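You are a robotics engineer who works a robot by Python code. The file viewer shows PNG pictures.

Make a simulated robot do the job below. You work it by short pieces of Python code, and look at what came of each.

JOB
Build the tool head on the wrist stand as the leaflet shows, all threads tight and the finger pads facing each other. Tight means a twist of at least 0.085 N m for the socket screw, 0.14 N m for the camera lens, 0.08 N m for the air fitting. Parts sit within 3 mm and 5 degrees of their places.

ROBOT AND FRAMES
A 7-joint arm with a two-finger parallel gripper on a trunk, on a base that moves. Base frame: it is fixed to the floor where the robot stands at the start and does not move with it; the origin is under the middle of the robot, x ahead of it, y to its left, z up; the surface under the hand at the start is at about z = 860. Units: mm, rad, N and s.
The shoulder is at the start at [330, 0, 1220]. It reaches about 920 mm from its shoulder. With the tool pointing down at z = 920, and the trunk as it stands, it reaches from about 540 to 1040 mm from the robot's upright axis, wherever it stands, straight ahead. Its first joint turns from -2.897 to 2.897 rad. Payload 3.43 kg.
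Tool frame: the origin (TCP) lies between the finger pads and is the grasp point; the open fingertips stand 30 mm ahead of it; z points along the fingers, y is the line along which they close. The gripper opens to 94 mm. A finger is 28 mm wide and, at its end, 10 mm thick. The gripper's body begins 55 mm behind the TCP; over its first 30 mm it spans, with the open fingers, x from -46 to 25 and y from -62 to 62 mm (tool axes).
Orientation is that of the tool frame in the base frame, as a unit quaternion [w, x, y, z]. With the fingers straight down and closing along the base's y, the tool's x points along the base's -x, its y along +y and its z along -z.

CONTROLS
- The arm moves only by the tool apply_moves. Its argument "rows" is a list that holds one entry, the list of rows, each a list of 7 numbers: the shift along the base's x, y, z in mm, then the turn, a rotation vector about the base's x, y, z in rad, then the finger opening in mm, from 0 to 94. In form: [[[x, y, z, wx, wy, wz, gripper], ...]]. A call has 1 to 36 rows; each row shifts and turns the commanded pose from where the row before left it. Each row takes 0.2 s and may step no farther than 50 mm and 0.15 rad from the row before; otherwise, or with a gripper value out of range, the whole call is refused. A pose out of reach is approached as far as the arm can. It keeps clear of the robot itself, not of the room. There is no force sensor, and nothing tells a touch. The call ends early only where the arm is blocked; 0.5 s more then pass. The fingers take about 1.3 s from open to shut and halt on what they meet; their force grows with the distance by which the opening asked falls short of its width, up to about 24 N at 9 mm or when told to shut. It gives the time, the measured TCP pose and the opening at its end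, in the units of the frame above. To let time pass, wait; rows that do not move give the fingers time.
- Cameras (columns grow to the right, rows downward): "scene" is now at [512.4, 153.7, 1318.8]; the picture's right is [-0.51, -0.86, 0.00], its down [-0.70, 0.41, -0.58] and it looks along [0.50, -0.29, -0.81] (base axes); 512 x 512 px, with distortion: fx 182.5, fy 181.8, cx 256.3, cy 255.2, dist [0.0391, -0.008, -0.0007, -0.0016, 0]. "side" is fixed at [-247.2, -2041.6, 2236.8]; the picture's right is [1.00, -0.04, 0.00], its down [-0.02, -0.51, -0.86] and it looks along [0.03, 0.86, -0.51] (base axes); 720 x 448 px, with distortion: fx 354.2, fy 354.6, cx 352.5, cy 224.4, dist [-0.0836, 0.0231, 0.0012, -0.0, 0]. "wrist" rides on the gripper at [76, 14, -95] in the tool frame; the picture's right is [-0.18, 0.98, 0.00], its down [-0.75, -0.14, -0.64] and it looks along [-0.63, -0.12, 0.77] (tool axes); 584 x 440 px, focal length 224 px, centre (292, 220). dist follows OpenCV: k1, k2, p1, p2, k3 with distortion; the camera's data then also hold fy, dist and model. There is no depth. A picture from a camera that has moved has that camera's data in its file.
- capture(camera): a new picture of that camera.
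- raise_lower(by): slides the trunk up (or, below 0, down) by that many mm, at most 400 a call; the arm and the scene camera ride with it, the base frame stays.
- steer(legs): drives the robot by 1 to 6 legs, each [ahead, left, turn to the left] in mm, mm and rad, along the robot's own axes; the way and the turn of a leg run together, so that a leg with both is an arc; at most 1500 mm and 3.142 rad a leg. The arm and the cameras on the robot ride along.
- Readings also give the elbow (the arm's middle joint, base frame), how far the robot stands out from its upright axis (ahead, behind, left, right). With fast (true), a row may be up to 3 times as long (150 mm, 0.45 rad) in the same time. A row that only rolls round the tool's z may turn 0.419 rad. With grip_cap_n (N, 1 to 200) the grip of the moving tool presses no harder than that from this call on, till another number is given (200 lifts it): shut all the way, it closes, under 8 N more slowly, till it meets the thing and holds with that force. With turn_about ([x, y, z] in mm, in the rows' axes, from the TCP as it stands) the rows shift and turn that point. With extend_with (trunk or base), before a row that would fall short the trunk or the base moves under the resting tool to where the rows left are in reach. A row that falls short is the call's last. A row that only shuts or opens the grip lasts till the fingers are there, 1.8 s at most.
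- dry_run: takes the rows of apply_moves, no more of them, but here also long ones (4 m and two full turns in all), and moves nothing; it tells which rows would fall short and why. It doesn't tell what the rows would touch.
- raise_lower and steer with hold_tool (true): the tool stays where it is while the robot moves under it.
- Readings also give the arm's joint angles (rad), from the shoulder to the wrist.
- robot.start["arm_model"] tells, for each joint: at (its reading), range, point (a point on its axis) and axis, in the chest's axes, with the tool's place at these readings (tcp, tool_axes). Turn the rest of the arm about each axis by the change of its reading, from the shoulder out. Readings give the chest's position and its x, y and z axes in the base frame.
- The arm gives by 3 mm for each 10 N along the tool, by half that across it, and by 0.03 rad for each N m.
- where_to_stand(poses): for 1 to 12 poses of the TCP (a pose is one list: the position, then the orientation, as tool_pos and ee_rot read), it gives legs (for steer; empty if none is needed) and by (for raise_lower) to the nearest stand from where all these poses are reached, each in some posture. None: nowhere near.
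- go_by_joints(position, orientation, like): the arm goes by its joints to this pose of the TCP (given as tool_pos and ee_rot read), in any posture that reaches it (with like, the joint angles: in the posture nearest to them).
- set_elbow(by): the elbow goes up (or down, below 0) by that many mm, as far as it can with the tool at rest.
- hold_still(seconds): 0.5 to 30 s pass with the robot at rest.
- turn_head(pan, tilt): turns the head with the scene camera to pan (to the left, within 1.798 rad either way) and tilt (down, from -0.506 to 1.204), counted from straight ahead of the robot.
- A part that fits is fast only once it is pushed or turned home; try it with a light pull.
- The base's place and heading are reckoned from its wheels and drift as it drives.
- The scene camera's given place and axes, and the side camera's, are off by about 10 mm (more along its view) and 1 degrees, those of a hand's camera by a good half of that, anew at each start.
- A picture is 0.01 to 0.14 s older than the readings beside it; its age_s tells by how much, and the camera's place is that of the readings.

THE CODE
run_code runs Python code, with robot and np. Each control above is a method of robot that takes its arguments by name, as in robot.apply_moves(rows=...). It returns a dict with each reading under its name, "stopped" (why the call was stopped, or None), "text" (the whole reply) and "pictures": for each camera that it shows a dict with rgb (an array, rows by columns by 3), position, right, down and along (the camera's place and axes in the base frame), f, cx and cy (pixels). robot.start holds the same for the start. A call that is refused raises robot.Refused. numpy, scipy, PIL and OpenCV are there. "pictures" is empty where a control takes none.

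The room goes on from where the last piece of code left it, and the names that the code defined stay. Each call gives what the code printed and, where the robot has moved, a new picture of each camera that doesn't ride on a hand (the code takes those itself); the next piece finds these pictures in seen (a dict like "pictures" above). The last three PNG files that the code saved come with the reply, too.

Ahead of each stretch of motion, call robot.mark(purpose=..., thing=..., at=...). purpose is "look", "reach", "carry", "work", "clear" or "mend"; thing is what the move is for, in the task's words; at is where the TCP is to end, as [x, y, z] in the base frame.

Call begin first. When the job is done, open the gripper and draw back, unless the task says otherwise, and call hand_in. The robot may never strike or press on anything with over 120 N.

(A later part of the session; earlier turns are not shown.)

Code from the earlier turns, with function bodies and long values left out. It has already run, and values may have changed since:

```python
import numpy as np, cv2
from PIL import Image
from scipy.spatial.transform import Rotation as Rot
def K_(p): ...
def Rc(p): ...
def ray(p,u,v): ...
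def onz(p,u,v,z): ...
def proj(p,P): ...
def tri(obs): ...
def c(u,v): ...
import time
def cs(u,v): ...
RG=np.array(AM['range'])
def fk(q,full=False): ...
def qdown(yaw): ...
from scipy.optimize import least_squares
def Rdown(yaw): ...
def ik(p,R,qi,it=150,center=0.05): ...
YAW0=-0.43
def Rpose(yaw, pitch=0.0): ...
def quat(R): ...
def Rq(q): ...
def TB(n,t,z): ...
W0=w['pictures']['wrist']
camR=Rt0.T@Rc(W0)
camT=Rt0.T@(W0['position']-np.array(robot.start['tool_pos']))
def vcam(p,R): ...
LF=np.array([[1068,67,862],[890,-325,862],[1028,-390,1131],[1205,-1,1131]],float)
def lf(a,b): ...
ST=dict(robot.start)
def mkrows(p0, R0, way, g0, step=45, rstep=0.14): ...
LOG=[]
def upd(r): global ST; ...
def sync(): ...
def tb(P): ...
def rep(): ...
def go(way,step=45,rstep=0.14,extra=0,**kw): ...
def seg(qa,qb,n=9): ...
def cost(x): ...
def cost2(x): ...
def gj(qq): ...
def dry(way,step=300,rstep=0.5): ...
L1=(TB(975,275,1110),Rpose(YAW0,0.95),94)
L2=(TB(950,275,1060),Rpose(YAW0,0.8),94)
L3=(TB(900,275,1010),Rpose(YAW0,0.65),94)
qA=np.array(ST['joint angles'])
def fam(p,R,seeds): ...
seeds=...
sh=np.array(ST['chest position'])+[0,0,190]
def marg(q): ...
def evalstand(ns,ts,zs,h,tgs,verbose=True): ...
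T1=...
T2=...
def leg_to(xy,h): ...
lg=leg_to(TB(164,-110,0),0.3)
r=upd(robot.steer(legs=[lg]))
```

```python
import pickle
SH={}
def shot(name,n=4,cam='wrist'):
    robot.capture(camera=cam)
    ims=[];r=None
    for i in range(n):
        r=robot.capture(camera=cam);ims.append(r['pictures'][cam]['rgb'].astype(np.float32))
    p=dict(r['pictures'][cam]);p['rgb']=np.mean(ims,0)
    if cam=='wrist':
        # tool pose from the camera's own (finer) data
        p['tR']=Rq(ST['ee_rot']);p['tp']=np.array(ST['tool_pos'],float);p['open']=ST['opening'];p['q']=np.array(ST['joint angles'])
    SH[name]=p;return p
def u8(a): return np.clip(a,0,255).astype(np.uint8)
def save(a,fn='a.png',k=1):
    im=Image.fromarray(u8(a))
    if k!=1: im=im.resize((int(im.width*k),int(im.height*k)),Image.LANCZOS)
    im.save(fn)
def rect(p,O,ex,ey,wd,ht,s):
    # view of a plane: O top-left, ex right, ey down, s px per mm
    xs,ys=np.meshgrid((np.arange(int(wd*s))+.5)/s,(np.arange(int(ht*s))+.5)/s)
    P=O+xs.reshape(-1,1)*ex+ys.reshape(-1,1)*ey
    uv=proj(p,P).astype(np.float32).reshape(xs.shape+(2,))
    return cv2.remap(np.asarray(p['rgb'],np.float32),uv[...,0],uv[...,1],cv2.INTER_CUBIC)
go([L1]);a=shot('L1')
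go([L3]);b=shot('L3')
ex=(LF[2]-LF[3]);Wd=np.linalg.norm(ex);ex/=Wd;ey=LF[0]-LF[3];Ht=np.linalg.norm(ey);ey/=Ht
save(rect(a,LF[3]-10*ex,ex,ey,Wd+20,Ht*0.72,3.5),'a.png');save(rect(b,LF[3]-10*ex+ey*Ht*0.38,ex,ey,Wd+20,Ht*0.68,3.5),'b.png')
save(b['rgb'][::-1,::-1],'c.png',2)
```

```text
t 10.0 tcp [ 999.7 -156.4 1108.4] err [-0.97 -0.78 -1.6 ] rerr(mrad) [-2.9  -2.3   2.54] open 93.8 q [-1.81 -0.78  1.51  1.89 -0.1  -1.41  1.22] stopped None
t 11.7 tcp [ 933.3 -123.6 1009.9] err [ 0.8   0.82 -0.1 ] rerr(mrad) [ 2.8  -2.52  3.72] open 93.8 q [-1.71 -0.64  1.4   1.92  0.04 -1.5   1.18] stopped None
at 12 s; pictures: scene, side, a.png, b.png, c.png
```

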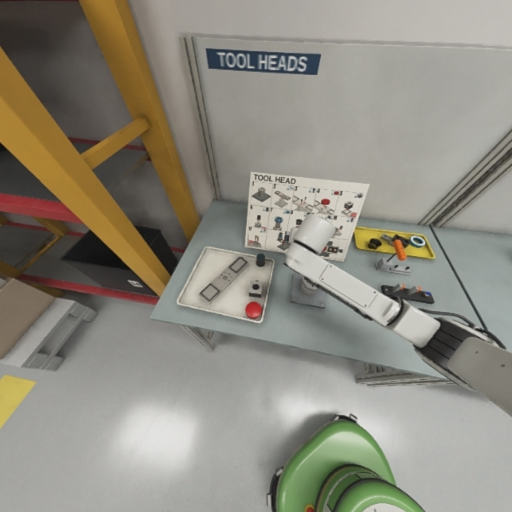

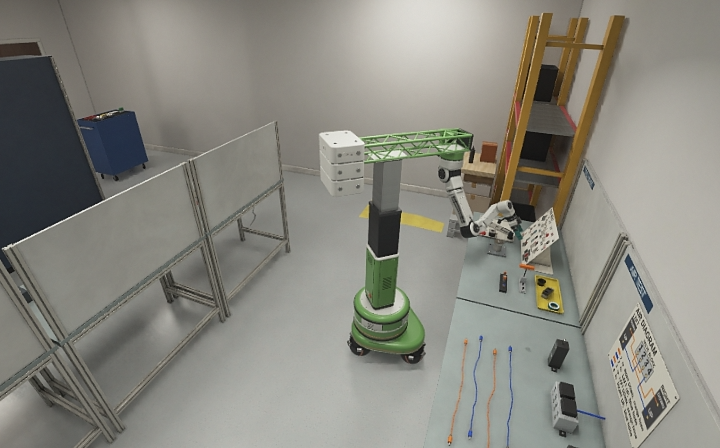

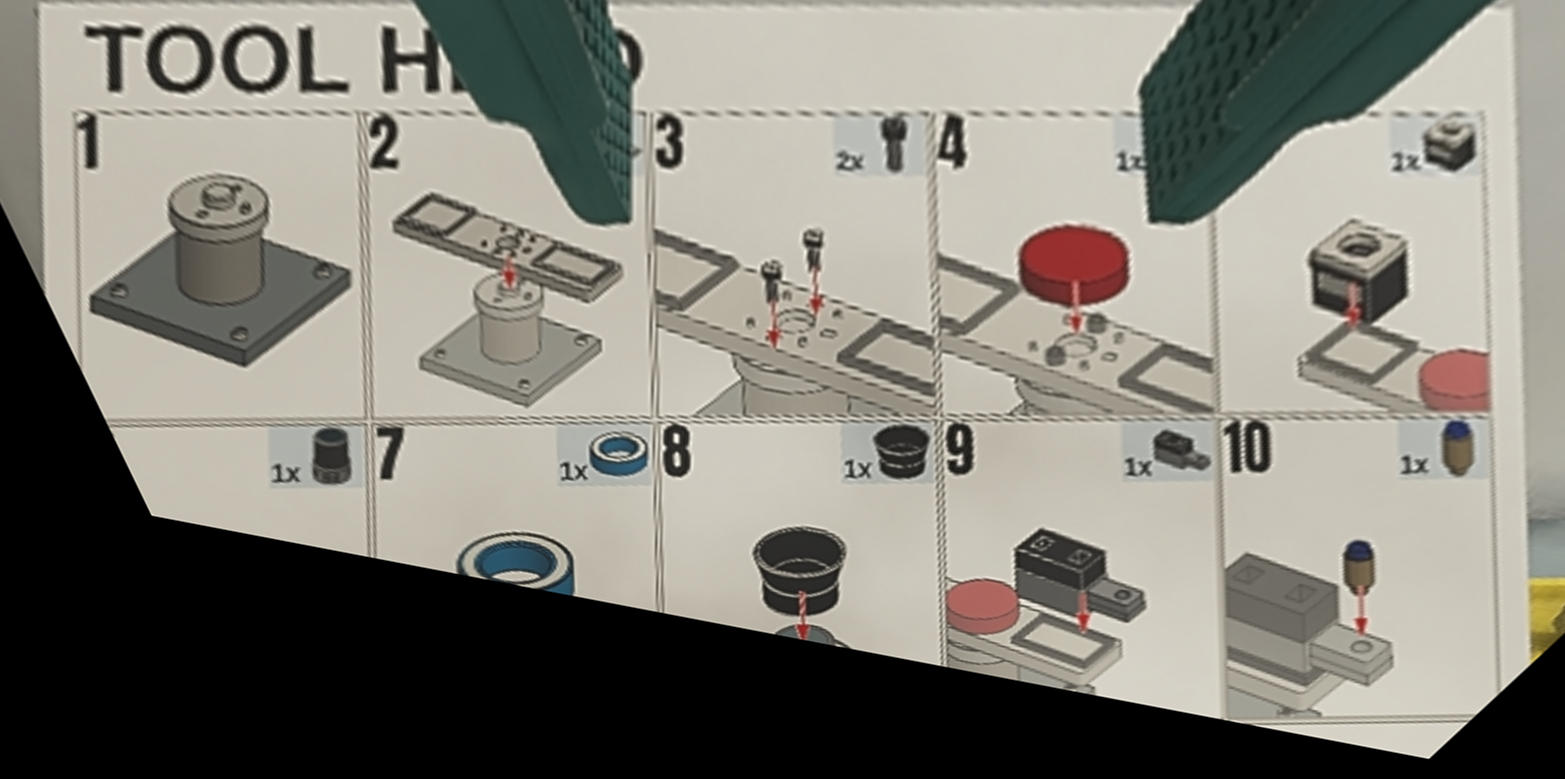

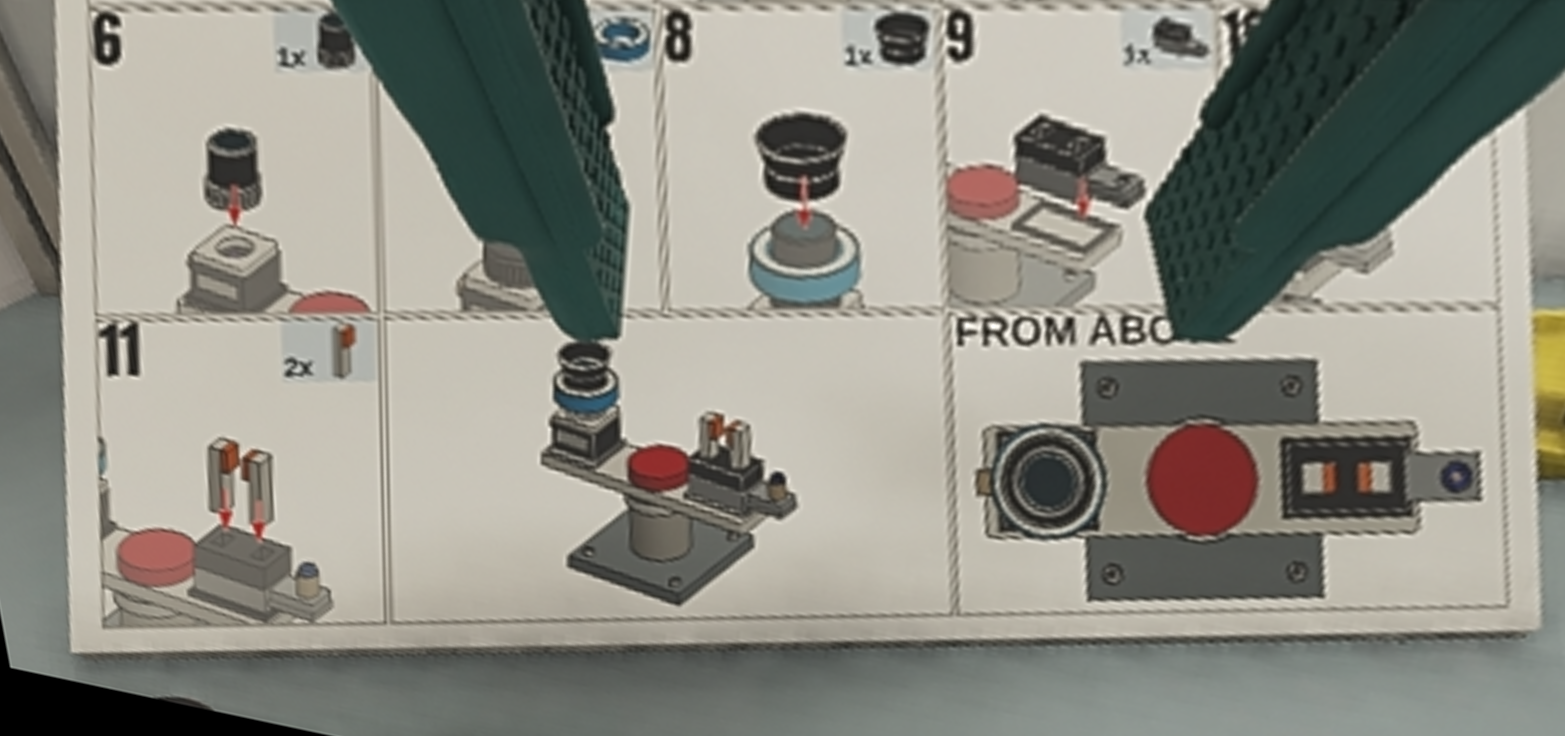

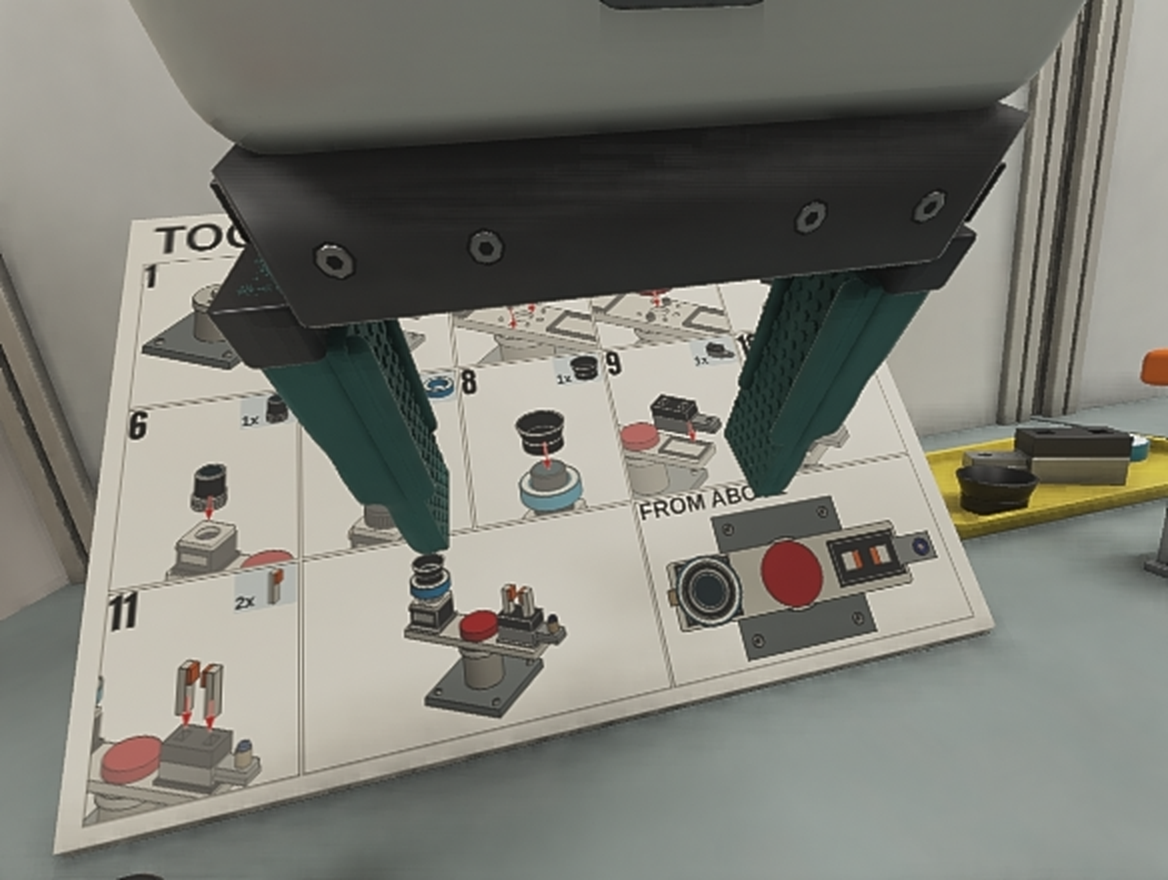

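```python
robot.mark(purpose='look',thing='wrist stand',at=TB(835,205,1005).tolist())
go([(TB(835,205,1005),Rpose(YAW0),94)]);a=shot('S1')
save(a['rgb'][::-1,::-1],'a.png',2)
def top(p,c_,z,wd=120,ht=None,s=8,yaw=YAW0):
    ht=ht or wd;up=np.array([np.cos(yaw),np.sin(yaw),0]);ex=np.array([up[1],-up[0],0])
    O=np.array([c_[0],c_[1],z])-ex*wd/2+up*ht/2
    return rect(p,O,ex,-up,wd,ht,s)
save(top(a,[803,-129],944,100,s=9),'b.png')
ex=(LF[2]-LF[3])/Wd
save(rect(SH['L1'],LF[3]+ey*30,ex,ey,340,90,4.6),'c.png')
```

```text
t 13.1 tcp [ 844.3 -160.5 1005.6] err [0.   0.51 0.6 ] rerr(mrad) [-0.43 -1.95  2.64] open 93.8 q [-1.63 -0.73  1.56  2.    0.78 -1.88  1.09] stopped None
at 13 s; pictures: scene, side, a.png, b.png, c.png
```

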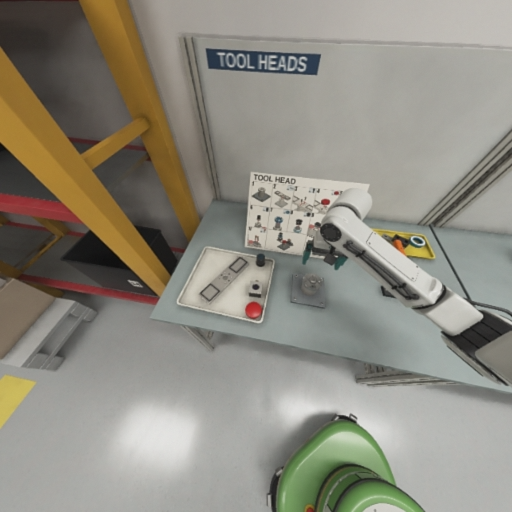

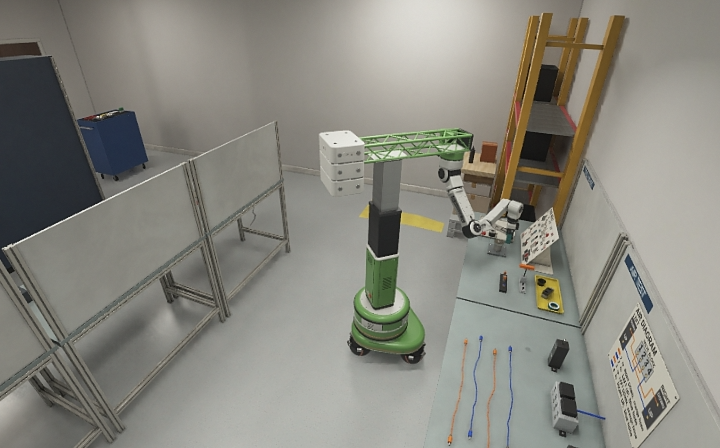

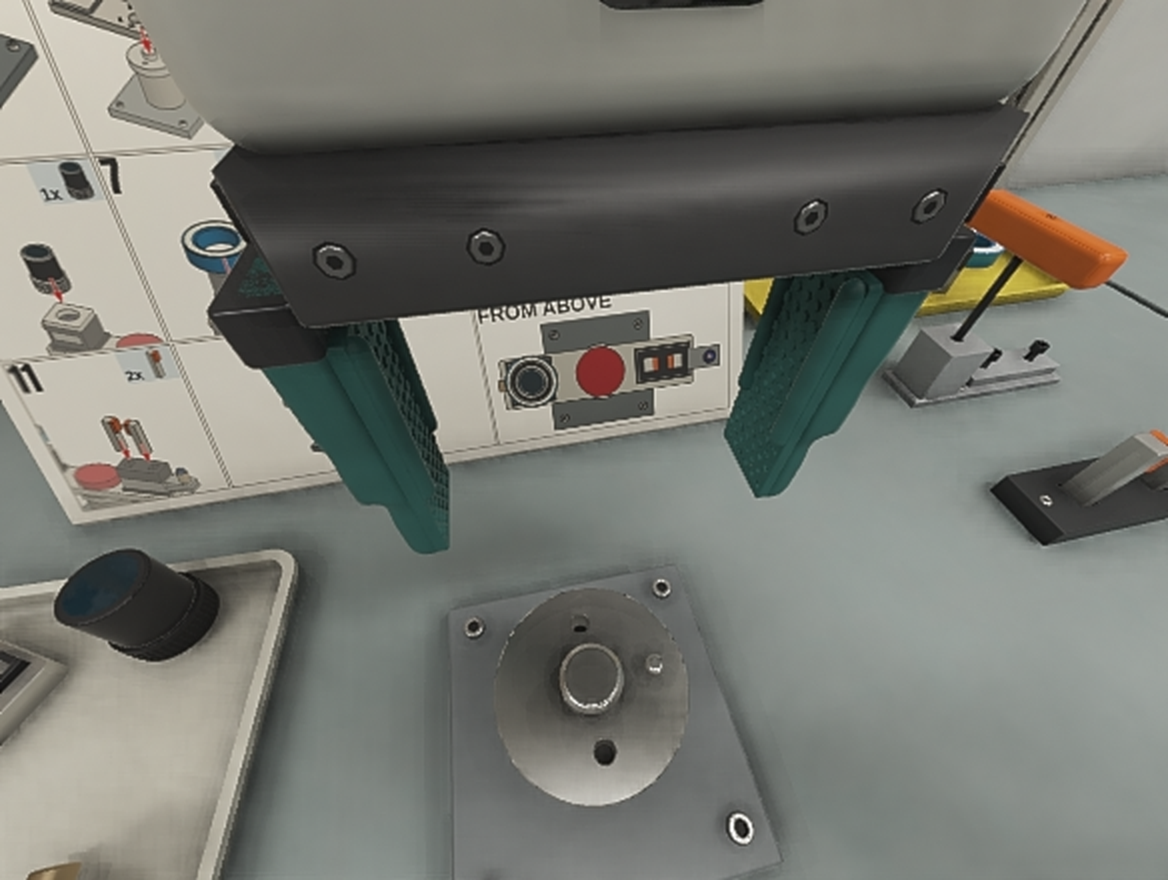

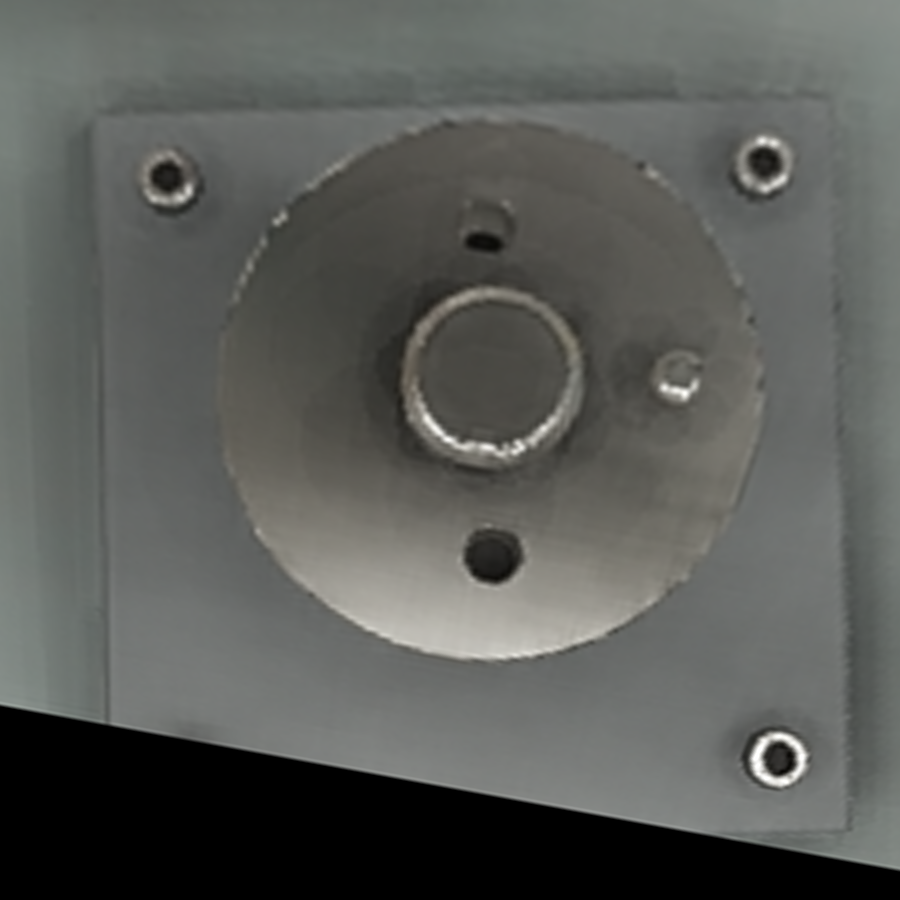

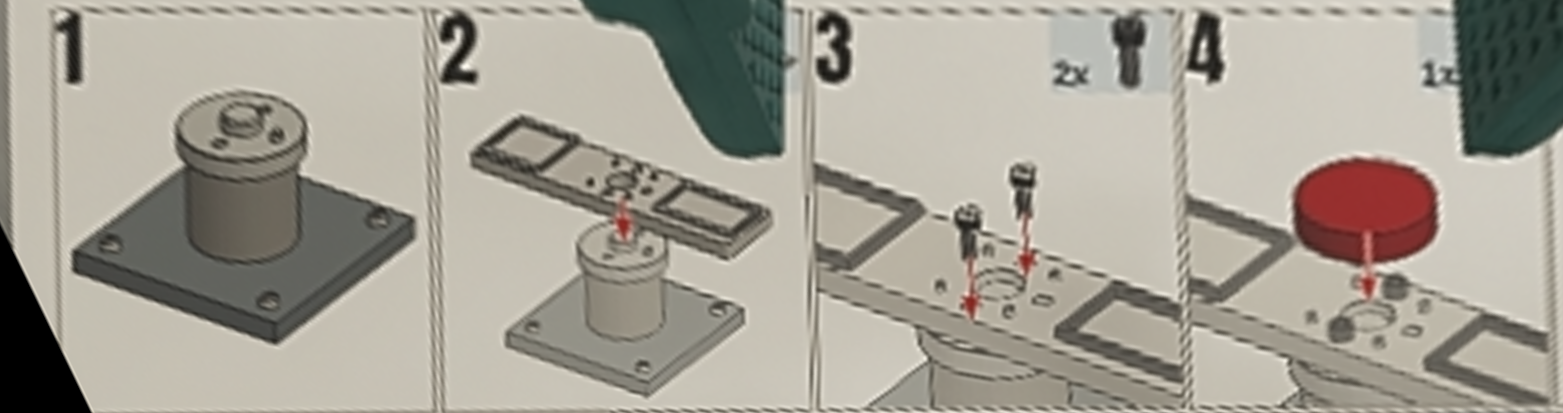

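```python
robot.mark(purpose='reach',thing='adapter plate',at=[929,172,895])
go([(TB(790,375,1010),Rpose(0.95),94)]);a=shot('T1')
go([(TB(768,545,955),Rpose(2.27),94)]);b=shot('T2')
save(a['rgb'][::-1,::-1],'a.png',2);save(b['rgb'][::-1,::-1],'b.png',2)
```

```text
t 15.5 tcp [ 875.5   13.3 1009.1] err [ 1.39  1.06 -0.9 ] rerr(mrad) [-2.74  5.34  1.44] open 93.8 q [-2.07 -1.    1.44  1.94  1.   -1.67  0.23] stopped None
t 18.0 tcp [928.2 174.6 955.3] err [ 3.37 -1.32  0.3 ] rerr(mrad) [-4.47 -0.12  2.45] open 93.8 q [-2.63 -0.98  1.6   1.41  0.98 -1.51 -1.06] stopped None
at 18 s; pictures: scene, side, a.png, b.png
```

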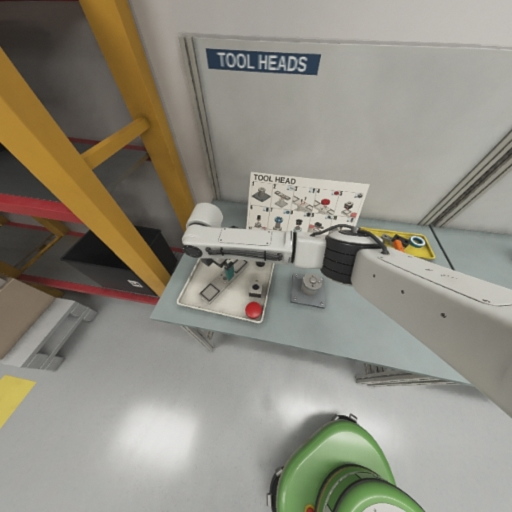

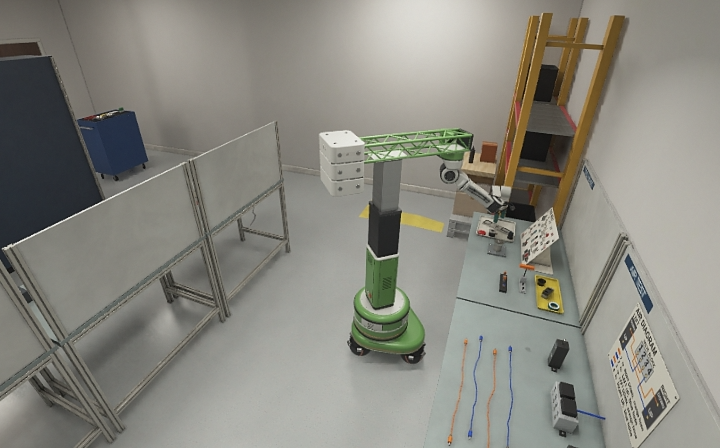

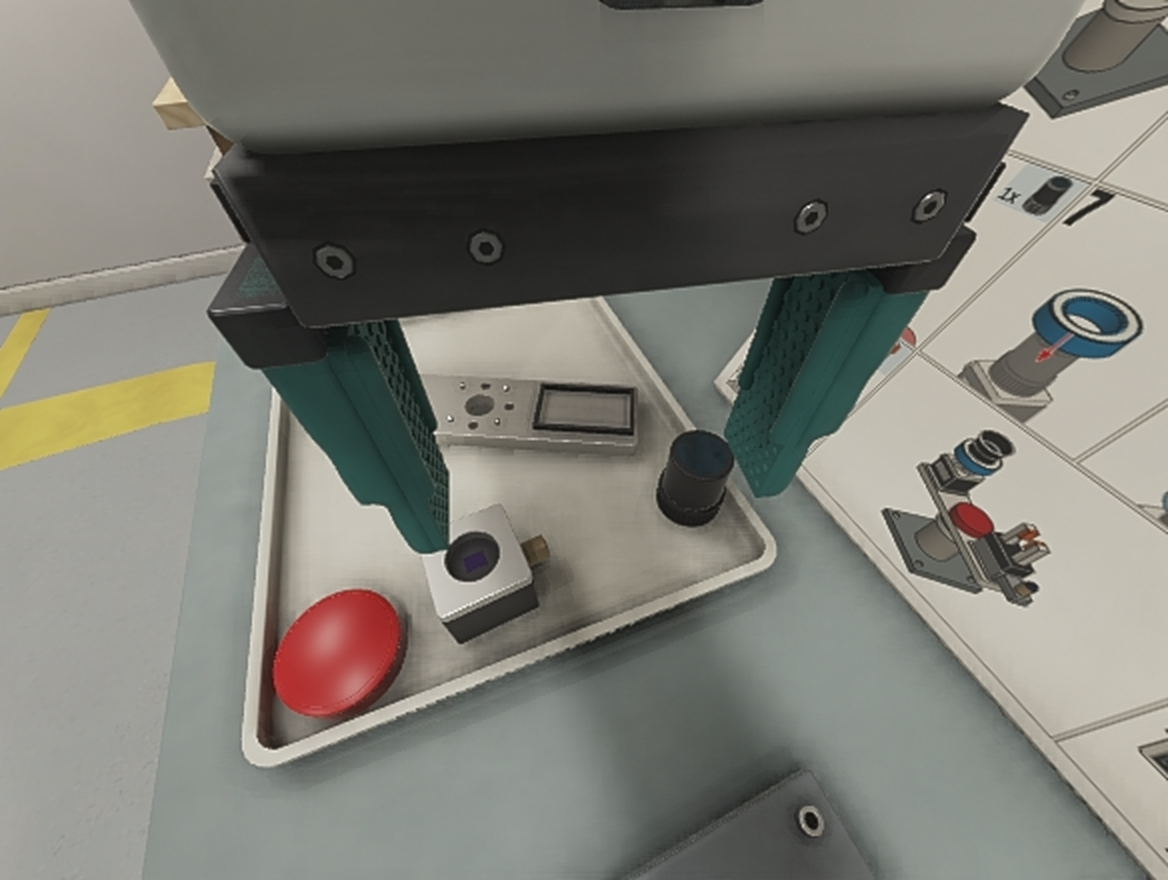

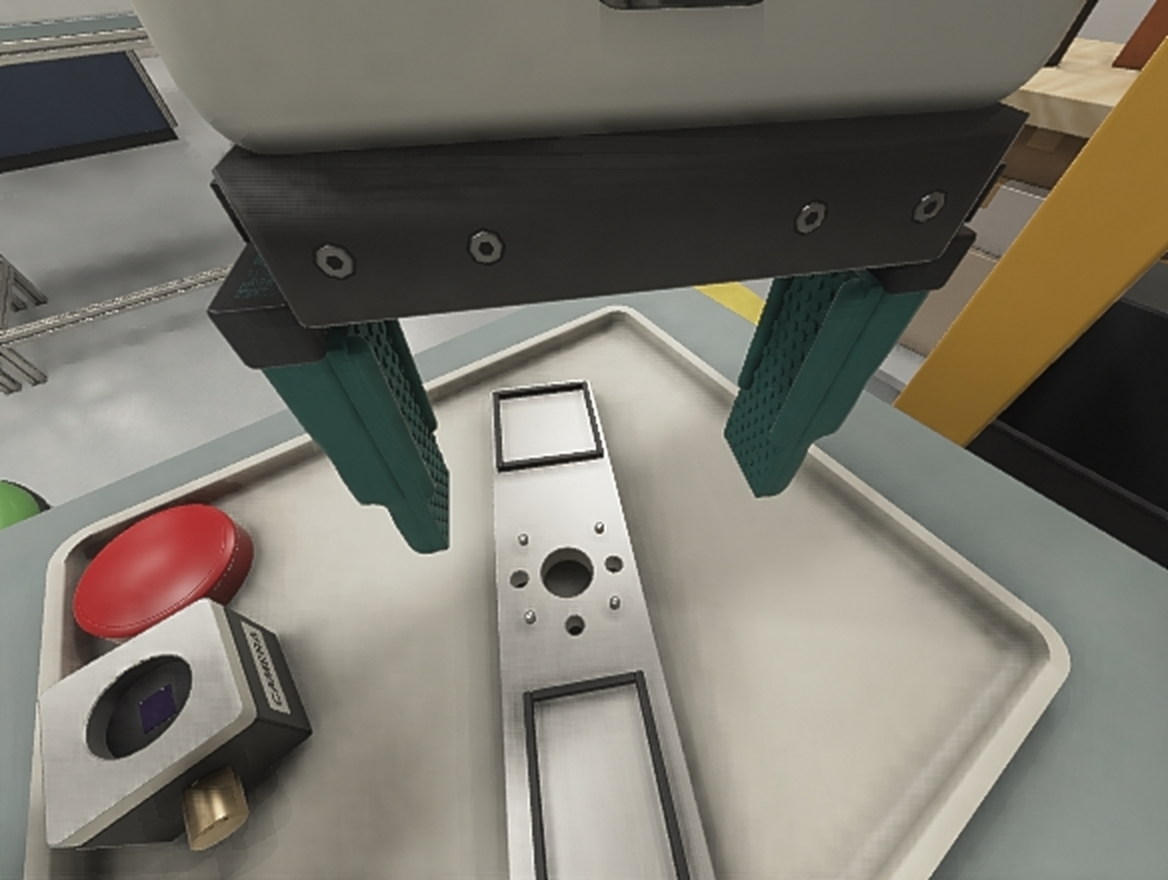

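```python
Ms=[p['tR'].T@Rc(p) for p in SH.values()]+[camR];Tt=[p['tR'].T@(p['position']-p['tp']) for p in SH.values()]+[camT]
camR=Rot.from_matrix(Ms).mean().as_matrix();camT=np.mean(Tt,0);print(np.round(camR,4).tolist(),camT,np.std(Tt,0))
def toolpose(p):
    R=Rot.from_matrix(Rc(p)).as_matrix()@camR.T;return p['tp'],R
# gripper mask (open)
gm=np.zeros((440,584),np.uint8)
poly=np.array([(125,0),(205,140),(200,310),(345,515),(410,565),(460,560),(460,450),(410,330),(760,290),(715,440),(755,510),(790,505),(985,260),(1040,110),(1100,0)])/2
cv2.fillPoly(gm,[np.round([583,439]-poly).astype(np.int32)],1)
en=np.cross(ex,ey)
def gray(p): return np.asarray(p['rgb'],np.float32).mean(2)
def rect1(p,img,O,ex,ey,wd,ht,s,border=0):
    xs,ys=np.meshgrid((np.arange(int(wd*s))+.5)/s,(np.arange(int(ht*s))+.5)/s)
    P=O+xs.reshape(-1,1)*ex+ys.reshape(-1,1)*ey
    uv=proj(p,P).astype(np.float32).reshape(xs.shape+(2,))
    uv[((P-p['position'])@p['along']).reshape(xs.shape)<10]=-50
    return cv2.remap(img,uv[...,0],uv[...,1],cv2.INTER_CUBIC,borderValue=border)
s=2;names=['L1','L3','S1','T1'];RI={};RM={}
for n in names:
    RI[n]=cv2.GaussianBlur(rect1(SH[n],gray(SH[n]),LF[3],ex,ey,Wd,Ht+10,s),(0,0),1.2);RM[n]=rect1(SH[n],gm.astype(np.float32),LF[3],ex,ey,Wd,Ht+10,s,1)<0.01
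tracks=[];h=14;sr=22;used=[]
for ref in ['L3','L1','S1']:
    m=cv2.erode(RM[ref].astype(np.uint8),np.ones((2*h+3,2*h+3)))
    pts=cv2.goodFeaturesToTrack(RI[ref],150,0.03,16,mask=m,blockSize=9)[:,0].astype(int)
    for x,y in pts:
        if min(x,y)<h+1 or x>RI[ref].shape[1]-h-2 or y>RI[ref].shape[0]-h-2: continue
        if any(abs(x-a)+abs(y-b)<14 for a,b in used): continue
        t=RI[ref][y-h:y+h+1,x-h:x+h+1];tr={ref:(x,y)}
        for n in names:
            if n==ref: continue
            x0,y0=max(0,x-h-sr),max(0,y-h-sr);win=RI[n][y0:y+h+sr+1,x0:x+h+sr+1]
            cc=cv2.matchTemplate(win,t,cv2.TM_CCOEFF_NORMED);_,mx,_,(i,j)=cv2.minMaxLoc(cc)
            if mx<0.9 or i==0 or j==0 or i==cc.shape[1]-1 or j==cc.shape[0]-1: continue
            if not RM[n][y0+j:y0+j+2*h+1,x0+i:x0+i+2*h+1].all(): continue
            Hs=np.array([[cc[j,i+1]-2*cc[j,i]+cc[j,i-1],(cc[j+1,i+1]+cc[j-1,i-1]-cc[j+1,i-1]-cc[j-1,i+1])/4],[0,cc[j+1,i]-2*cc[j,i]+cc[j-1,i]]]);Hs[1,0]=Hs[0,1]
            d=-np.linalg.solve(Hs,[(cc[j,i+1]-cc[j,i-1])/2,(cc[j+1,i]-cc[j-1,i])/2])
            if np.abs(d).max()>1: continue
            tr[n]=(x0+i+h+d[0],y0+j+h+d[1])
        if len(tr)>1:
            used.append((x,y));tracks.append({n:proj(SH[n],LF[3]+ex*(a+.5)/s+ey*(b+.5)/s)[0] for n,(a,b) in tr.items()})
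print(len(tracks),{n:sum(n in t for t in tracks) for n in names})
LT=tracks
def crop(name,u0,v0,w_,h_,k):
    # crop in the upright (180 deg turned) picture
    im=SH[name]['rgb'][::-1,::-1];c_=im[v0:v0+h_,u0:u0+w_]
    c_=cv2.resize(np.ascontiguousarray(c_),None,fx=k,fy=k,interpolation=cv2.INTER_CUBIC);return c_
def uncrop(u0,v0,k):
    return lambda x,y:(583-(u0+(x+.5)/k-.5),439-(v0+(y+.5)/k-.5))
save(crop('T1',205,175,130,60,10),'a.png');save(crop('T2',230,240,120,130,8),'b.png')
```

```text
[[-0.1846, -0.7537, -0.6308], [0.9828, -0.1415, -0.1185], [0.0, -0.6418, 0.7668]] [ 75.85  14.78 -94.66] [0.61 0.55 0.87]
157 {'L1': 61, 'L3': 147, 'S1': 89, 'T1': 25}
at 18 s; pictures: a.png, b.png
```

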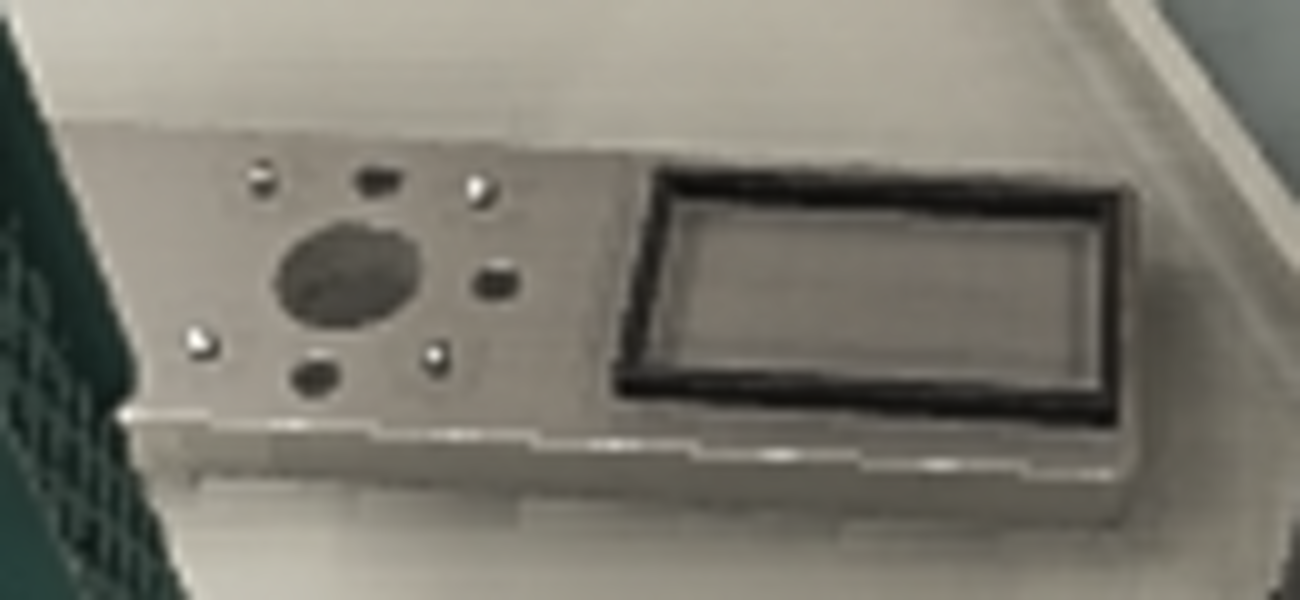

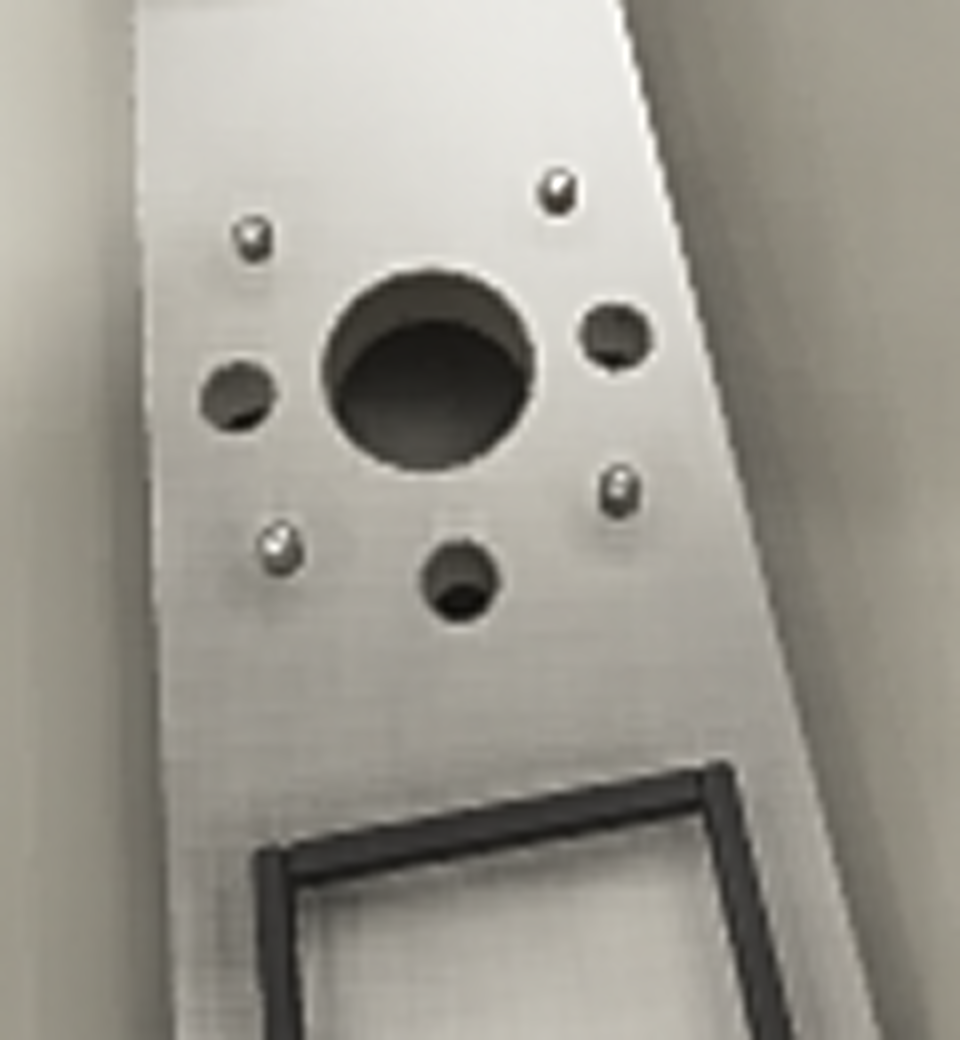

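```python
r=robot.capture(camera='wrist');print(r.keys())
for n,p in SH.items(): print(n,p['tR'].T@(p['position']-p['tp']),1000*Rot.from_matrix(p['tR'].T@Rc(p)@camR.T).as_rotvec())
p=r['pictures']['wrist'];print(p['position'],SH['T2']['position'])
r=robot.dry_run(rows=[[[0,0,0,0,0,0,94]]]);print(r.keys(),{k:v for k,v in r.items() if k!='pictures'})
print([m for m in dir(robot) if not m.startswith('_')])
```

```text
dict_keys(['stopped', 'text', 'taken', 'pictures'])
L1 [ 75.57  15.28 -93.68] [ 1.59 -1.15  1.55]
L3 [ 76.01  14.73 -93.69] [ 0.23  1.27 -0.46]
S1 [ 74.93  15.39 -94.84] [-0.71 -0.79 -1.35]
T1 [ 76.73  13.97 -96.25] [-0.62  1.35  1.1 ]
T2 [ 75.45  15.18 -94.69] [ 1.04 -1.22  0.65]
[ 965.3  107.6 1050.3] [ 965.3  107.6 1050.3]
dict_keys(['stopped', 'text', 'every row is in reach', 'pictures']) {'stopped': None, 'text': 'every row is in reach', 'every row is in reach': ''}
['Refused', 'start']
at 18 s; pictures: scene, side
```

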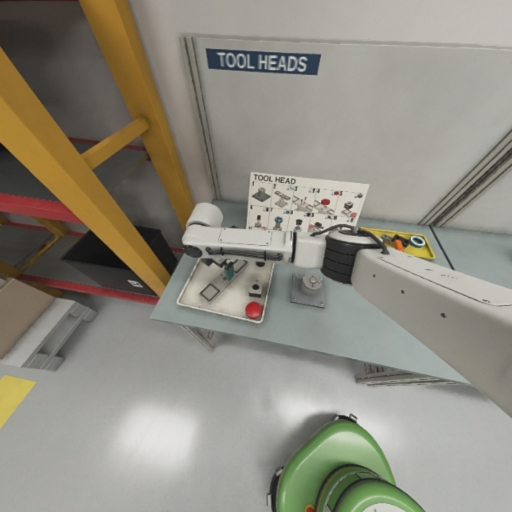

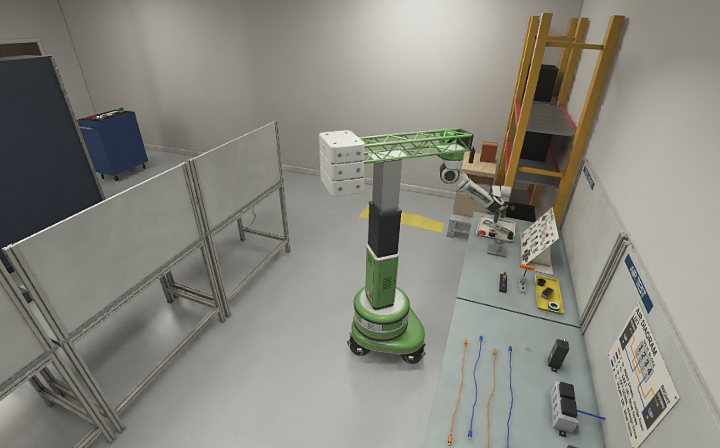

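```python
r=upd(robot.hold_still(seconds=0.5));rep();p=robot.capture(camera='wrist')['pictures']['wrist'];R_=Rq(ST['ee_rot'])
print(p['position'],R_.T@(p['position']-np.array(ST['tool_pos'])),1000*Rot.from_matrix(R_.T@Rc(p)@camR.T).as_rotvec())
print(LOG[-2]);print(LOG[-1])
R_=Rq(robot.start['ee_rot']);p=robot.start['pictures']['wrist'];print(R_.T@(p['position']-np.array(robot.start['tool_pos'])),p['position'],W0['position'])
```

```text
t 18.5 tcp [928.  174.7 955.2] err [ 3.17 -1.22  0.2 ] rerr(mrad) [-2.66 -0.97  0.63] open 93.8 q [-2.62 -0.97  1.6   1.41  0.97 -1.51 -1.06] stopped None
[ 965.7  107.  1050.5] [ 76.32  14.86 -95.08] [-0.65  0.32  0.72]
{'stopped': None, 'clock': 18.0, 'tool_pos': [928.2, 174.6, 955.3], 'ee_rot': [0.002, 0.907, -0.421, 0.001], 'opening': 93.8, 'joint angles': [-2.627, -0.976, 1.6, 1.407, 0.976, -1.508, -1.063], 'elbow': [723.1, -95.2, 1202.3], "joints allow a turn about the tool's z of": [4.363, -1.92], 'trunk travel left (down, up)': [-605.0, 5.0], 'robot x, y, heading': [98.3, -171.9, 0.301], 'stands out': [957.0, 450.0, 297.0, 327.0], 'chest position': [412.8, -67.6, 1410.5], 'chest axes': [[0.954, 0.2998, -0.0002], [-0.2998, 0.954, 0.0001], [0.0002, 0.0, 1.0]], 'head pan, tilt': [-0.531, 0.951]}
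{'stopped': None, 'clock': 18.5, 'tool_pos': [928.0, 174.7, 955.2], 'ee_rot': [0.001, 0.907, -0.422, 0.001], 'opening': 93.8, 'joint angles': [-2.625, -0.974, 1.6, 1.41, 0.974, -1.506, -1.061], 'elbow': [723.1, -95.2, 1202.3], 'trunk travel left (down, up)': [-605.0, 5.0], 'robot x, y, heading': [98.3, -171.9, 0.303], 'stands out': [957.0, 450.0, 297.0, 327.0], 'chest position': [412.9, -67.4, 1410.5], 'chest axes': [[0.954, 0.3, -0.0002], [-0.3, 0.954, 0.0], [0.0002, 0.0001, 1.0]], 'head pan, tilt': [-0.531, 0.951]}
[ 76.43  14.15 -94.8 ] [ 478.6 -334.5 1094.2] [ 478.6 -334.5 1094.2]
at 19 s; pictures: scene, side
```

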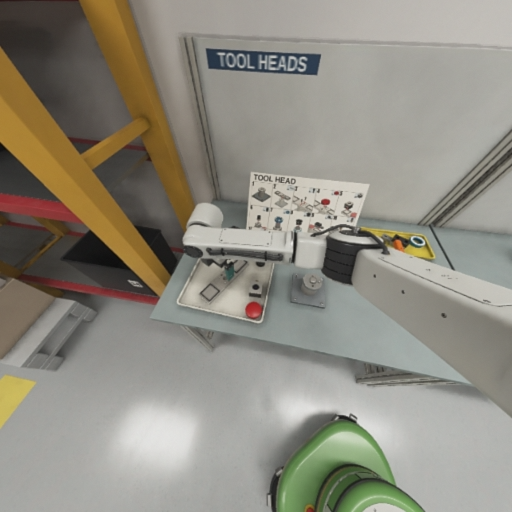

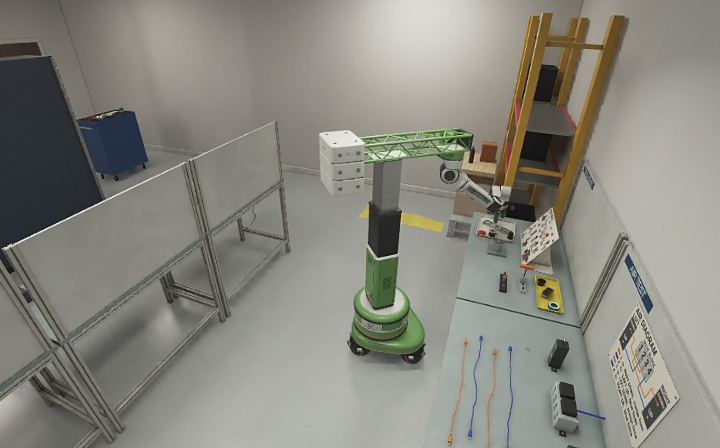

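```python
camT=np.array([76.1,14.4,-94.9])
def toolpose(p):
    R=Rot.from_matrix(Rc(p)).as_matrix()@camR.T
    return 0.5*(p['tp']+p['position']-R@camT),R
CAL=np.zeros(7)   # mount shift (tool axes), turn (camera axes), df
def camof(tp,tR,cal=None):
    cal=CAL if cal is None else cal
    M=tR@camR@Rot.from_rotvec(cal[3:6]).as_matrix()
    return dict(position=tp+tR@(camT+cal[:3]),right=M[:,0],down=M[:,1],along=M[:,2],f=224.2+cal[6],cx=292+PP[0],cy=220+PP[1])
PP=np.array([-0.5,-0.5])
DP={}
def cam(name,cal=None,d=None):
    p=SH[name];tp,tR=toolpose(p);d=DP.get(name,np.zeros(6)) if d is None else d
    tp=tp+d[:3];tR=Rot.from_rotvec(d[3:]).as_matrix()@tR
    c_=camof(tp,tR,cal);c_['rgb']=p['rgb'];c_['tp']=tp;c_['tR']=tR;return c_
A=uncrop(205,175,10);B=uncrop(230,240,8)
MT=[{'T1':A(348,275),'T2':B(428,369)},{'T1':A(377,181),'T2':B(615,335)},{'T1':A(315,377),'T2':B(238,396)},{'T1':A(496,283),'T2':B(460,580)},
    {'T1':A(262,172),'T2':B(557,181)},{'T1':A(481,183),'T2':B(620,481)},{'T1':A(201,335),'T2':B(253,229)},{'T1':A(436,352),'T2':B(281,538)}]
F2=uncrop(0,0,2)
MT+=[{'S1':F2(473.5,627),'T1':F2(811,821)},{'T1':F2(475,560),'T2':F2(157,709)}]
def BA(tracks,names,wts,cal0=None,prior=None,sp=0.35,sr=0.0012,fixcal=False):
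    cal0=CAL.copy() if cal0 is None else cal0
    X0=np.array([tri([(cam(n,cal0),*uv) for n,uv in t.items()])[0] for t in tracks])
    obs={n:[(i,t[n]) for i,t in enumerate(tracks) if n in t] for n in names}
    idx={n:np.array([i for i,_ in o],int) for n,o in obs.items()};uvs={n:np.array([u for _,u in o]) for n,o in obs.items()}
    nv=len(names);pr=np.array([4,4,4,.007,.007,.007,0.3]) if prior is None else prior;pc=np.zeros(7) if prior is None else cal0
    def res(x):
        cal=x[:7];d=x[7:7+6*nv].reshape(nv,6);X=x[7+6*nv:].reshape(-1,3);r=[]
        for k,n in enumerate(names):
            r.append(((proj(cam(n,cal,d[k]),X[idx[n]])-uvs[n])/wts[idx[n]][:,None]).ravel())
        r+=[(cal-pc)/pr,(d/np.array([sp]*3+[sr]*3)).ravel()]
        return np.concatenate(r)
    x0=np.r_[cal0,np.zeros(6*nv),X0.ravel()]
    s_=least_squares(res,x0,x_scale='jac',loss='soft_l1',f_scale=2.0,max_nfev=30)
    x=s_.x;C=np.linalg.pinv(s_.jac.T@s_.jac)
    print('cal',np.round(x[:7]*[1,1,1,1e3,1e3,1e3,1],2),'sd',np.round(np.sqrt(np.diag(C))[:7]*[1,1,1,1e3,1e3,1e3,1],2),'rms',np.sqrt(np.mean(s_.fun**2)))
    d=x[7:7+6*nv].reshape(nv,6)
    for k,n in enumerate(names): print(n,d[k]*[1,1,1,1e3,1e3,1e3])
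    return x[:7],dict(zip(names,d)),x[7+6*nv:].reshape(-1,3)
tr=LT+MT;wts=np.r_[np.full(len(LT),0.2),np.full(len(MT),0.25)]
cal,dp,X=BA(tr,['L1','L3','S1','T1','T2'],wts);print(X[len(LT):])
```

```text
cal [ 1.01  0.49  0.76  4.16  0.34  4.15 -2.01] sd [0.96 2.38 1.14 2.26 2.13 2.24 0.75] rms 1.2151506496343034
L1 [ 0.82 -0.52  0.58 -0.79  0.11 -1.98]
L3 [ 0.33  0.05 -0.18 -0.03 -0.4  -0.09]
S1 [ 0.02  0.4   0.22  1.13 -2.52  2.13]
T1 [-3.69 -2.9   0.67 -0.64  6.83 -1.39]
T2 [ 0.39 -4.21  1.64 -0.88 -0.5  -0.63]
[[ 922.76  164.02  873.49]
 [ 938.01  177.06  872.85]
 [ 907.32  151.8   873.89]
 [ 936.3   147.28  873.5 ]
 [ 925.18  187.93  876.92]
 [ 945.94  162.09  876.85]
 [ 899.6   166.63  877.77]
 [ 920.05  141.24  876.93]
 [ 870.17 -110.39  877.65]
 [ 844.23   59.22  898.83]]
at 19 s; pictures: none, as the robot has not moved
```

```python
for l in LOG:
    ch=np.array(l['chest position']);Rch=np.array(l['chest axes']).T;T=fk(np.array(l['joint angles']))
    print(l['clock'],l['robot x, y, heading'],ch,np.round(np.arctan2(Rch[1,0],Rch[0,0]),4),'fk-tcp',ch+Rch@T[:3,3]-np.array(l['tool_pos']),1000*Rot.from_matrix(Rch@T[:3,:3]@Rq(l['ee_rot']).T).as_rotvec())
cal,dp,X=BA(tr,['L1','L3','S1','T1','T2'],wts,sp=2.0,sr=0.004);print(X[len(LT):])
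```

```text
2.1 [3.5, 0.9, 0.001] [ 330.1    0.4 1218.8] 0.0 fk-tcp [0.19 1.87 0.13] [ 1.48  1.61 -0.69]
3.8 [3.5, 0.9, 0.001] [ 330.4    0.5 1218.3] 0.0 fk-tcp [ 0.18 -0.23  0.79] [ 1.27 -2.85  2.39]
6.7 [3.5, 0.9, 0.001] [ 330.6   -1.  1408.5] 0.0 fk-tcp [ 1.36 -0.44 -0.34] [-2.26 -0.52 -0.42]
8.6 [102.0, -167.1, 0.303] [ 413.4  -68.1 1409.2] 0.3053 fk-tcp [-0.15 -0.07  0.02] [-0.3  -2.09  0.66]
10.0 [98.2, -172.0, 0.301] [ 412.1  -67.1 1410.8] 0.3045 fk-tcp [-0.67  1.86  1.59] [-0.7  -0.46 -0.49]
11.7 [98.3, -171.9, 0.303] [ 412.3  -66.9 1410.4] 0.3046 fk-tcp [-0.71  1.67  0.71] [-0.45  0.28 -0.93]
13.1 [98.2, -171.9, 0.303] [ 412.2  -66.8 1410.5] 0.3048 fk-tcp [-0.04  1.76  0.33] [ 0.48 -1.39 -0.54]
15.5 [98.3, -171.9, 0.301] [ 413.4  -68.  1409.6] 0.3045 fk-tcp [ 0.05 -0.96  1.6 ] [ 0.38 -0.04 -1.04]
18.0 [98.3, -171.9, 0.301] [ 412.8  -67.6 1410.5] 0.3045 fk-tcp [-1.04  0.75  0.53] [-1.06 -0.72 -0.69]
18.5 [98.3, -171.9, 0.303] [ 412.9  -67.4 1410.5] 0.3047 fk-tcp [-1.19  1.24  0.38] [ 0.24 -0.95 -0.07]
cal [ 0.23  0.12  0.2   1.45  0.03  1.16 -1.03] sd [1.63 2.07 2.66 5.78 4.6  4.29 0.7 ] rms 1.6119402949625339
L1 [ 0.62 -0.22  0.38  2.06 -1.01 -3.99]
L3 [ 0.1   0.17 -0.53 -1.32 -2.09 -0.73]
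S1 [0.36 0.22 0.77 3.21 0.22 2.13]
T1 [ -1.64  -2.52   0.66 -24.88  17.66  -5.29]
T2 [  3.2   -4.53  -8.29 -15.8   -1.82  -7.09]
[[ 926.15  162.88  868.05]
 [ 941.13  175.41  867.58]
 [ 910.88  151.13  868.19]
 [ 939.41  146.31  868.56]
 [ 928.58  186.27  871.28]
 [ 948.88  160.66  872.02]
 [ 903.28  165.86  871.74]
 [ 923.44  140.63  871.69]
 [ 872.68 -112.7   879.27]
 [ 847.71   60.53  892.22]]
at 19 s; pictures: none, as the robot has not moved
```

```python
def BA(tracks,names,wts,cal0=None,prior=None,sp=0.35,sr=0.0012,verbose=True,extra=None):
    cal0=CAL.copy() if cal0 is None else cal0
    X0=np.array([tri([(cam(n,cal0),*uv) for n,uv in t.items()])[0] for t in tracks])
    obs={n:[(i,t[n]) for i,t in enumerate(tracks) if n in t] for n in names}
    idx={n:np.array([i for i,_ in o],int) for n,o in obs.items()};uvs={n:np.array([u for _,u in o]) for n,o in obs.items()}
    nv=len(names);pr=np.array([4,4,4,.007,.007,.007,0.3]) if prior is None else prior;pc=np.zeros(7) if prior is None else cal0
    def parts(x):
        cal=x[:7];d=x[7:7+6*nv].reshape(nv,6);X=x[7+6*nv:].reshape(-1,3)
        return [(proj(cam(n,cal,d[k]),X[idx[n]])-uvs[n]) for k,n in enumerate(names)],cal,d,X
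    def res(x):
        e,cal,d,X=parts(x)
        r=[(e[k]/wts[idx[n]][:,None]).ravel() for k,n in enumerate(names)]+[(cal-pc)/pr,(d/np.array([sp]*3+[sr]*3)).ravel()]
        if extra: r.append(extra(X,cal))
        return np.concatenate(r)
    x=np.r_[cal0,np.zeros(6*nv),X0.ravel()];no=2*sum(len(i) for i in idx.values())
    for it in range(10):
        r=res(x);J=np.empty((len(r),len(x)))
        for j in range(len(x)):
            x2=x.copy();x2[j]+=1e-5;J[:,j]=(res(x2)-r)/1e-5
        w_=np.ones(len(r))
        if it>1: w_[:no]=1/(1+(r[:no]/2.5)**2)
        H=J.T@(J*w_[:,None]);dx=-np.linalg.solve(H+1e-9*np.eye(len(x)),J.T@(r*w_));x=x+dx
        if it>4 and np.abs(dx).max()<0.02: break
    C=np.linalg.inv(H);e,cal,d,X=parts(x)
    if verbose:
        print('cal',np.round(x[:7]*[1,1,1,1e3,1e3,1e3,1],2),'sd',np.round(np.sqrt(np.diag(C))[:7]*[1,1,1,1e3,1e3,1e3,1],2))
        for k,n in enumerate(names): print(n,d[k]*[1,1,1,1e3,1e3,1e3],'med px',np.median(np.linalg.norm(e[k],axis=1)).round(2),'max',np.linalg.norm(e[k],axis=1).max().round(2))
    return cal,dict(zip(names,d)),X
def planar(X,cal):
    P=X[:len(LT)];P=P-P.mean(0);A_=np.c_[P@ex,P@ey];z=P@en
    return (z-A_@np.linalg.lstsq(A_,z,rcond=None)[0])/0.1
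t0=time.time()
cal,dp,X=BA(tr,['L1','L3','S1','T1','T2'],wts,sp=0.6,sr=0.002,extra=planar);print(X[len(LT):],time.time()-t0)
```

```text
cal [2.86 5.82 1.44 0.1  2.7  4.44 0.17] sd [0.58 0.66 1.12 2.11 1.98 1.83 0.26]
L1 [ 0.37 -0.08  0.41 -1.57  2.06 -0.01] med px 0.04 max 9.16
L3 [-0.5   0.45 -0.32  0.41  1.71  0.35] med px 0.04 max 7.42
S1 [ 0.58  0.32 -0.33  0.9  -3.45  1.73] med px 0.05 max 7.17
T1 [-0.01 -1.2   0.11 -0.6  -0.98 -2.59] med px 0.04 max 0.39
T2 [-0.44  0.51  0.13 -0.14  0.56 -1.71] med px 0.08 max 0.16
[[ 919.95  162.1   879.6 ]
 [ 934.47  174.24  879.52]
 [ 905.13  150.65  879.47]
 [ 932.88  146.09  879.74]
 [ 922.26  184.7   883.19]
 [ 942.05  159.97  883.37]
 [ 897.72  164.86  883.13]
 [ 917.35  140.49  882.53]
 [ 870.03 -104.62  878.  ]
 [ 843.85   61.68  901.54]] 7.828418731689453
at 19 s; pictures: none, as the robot has not moved
```

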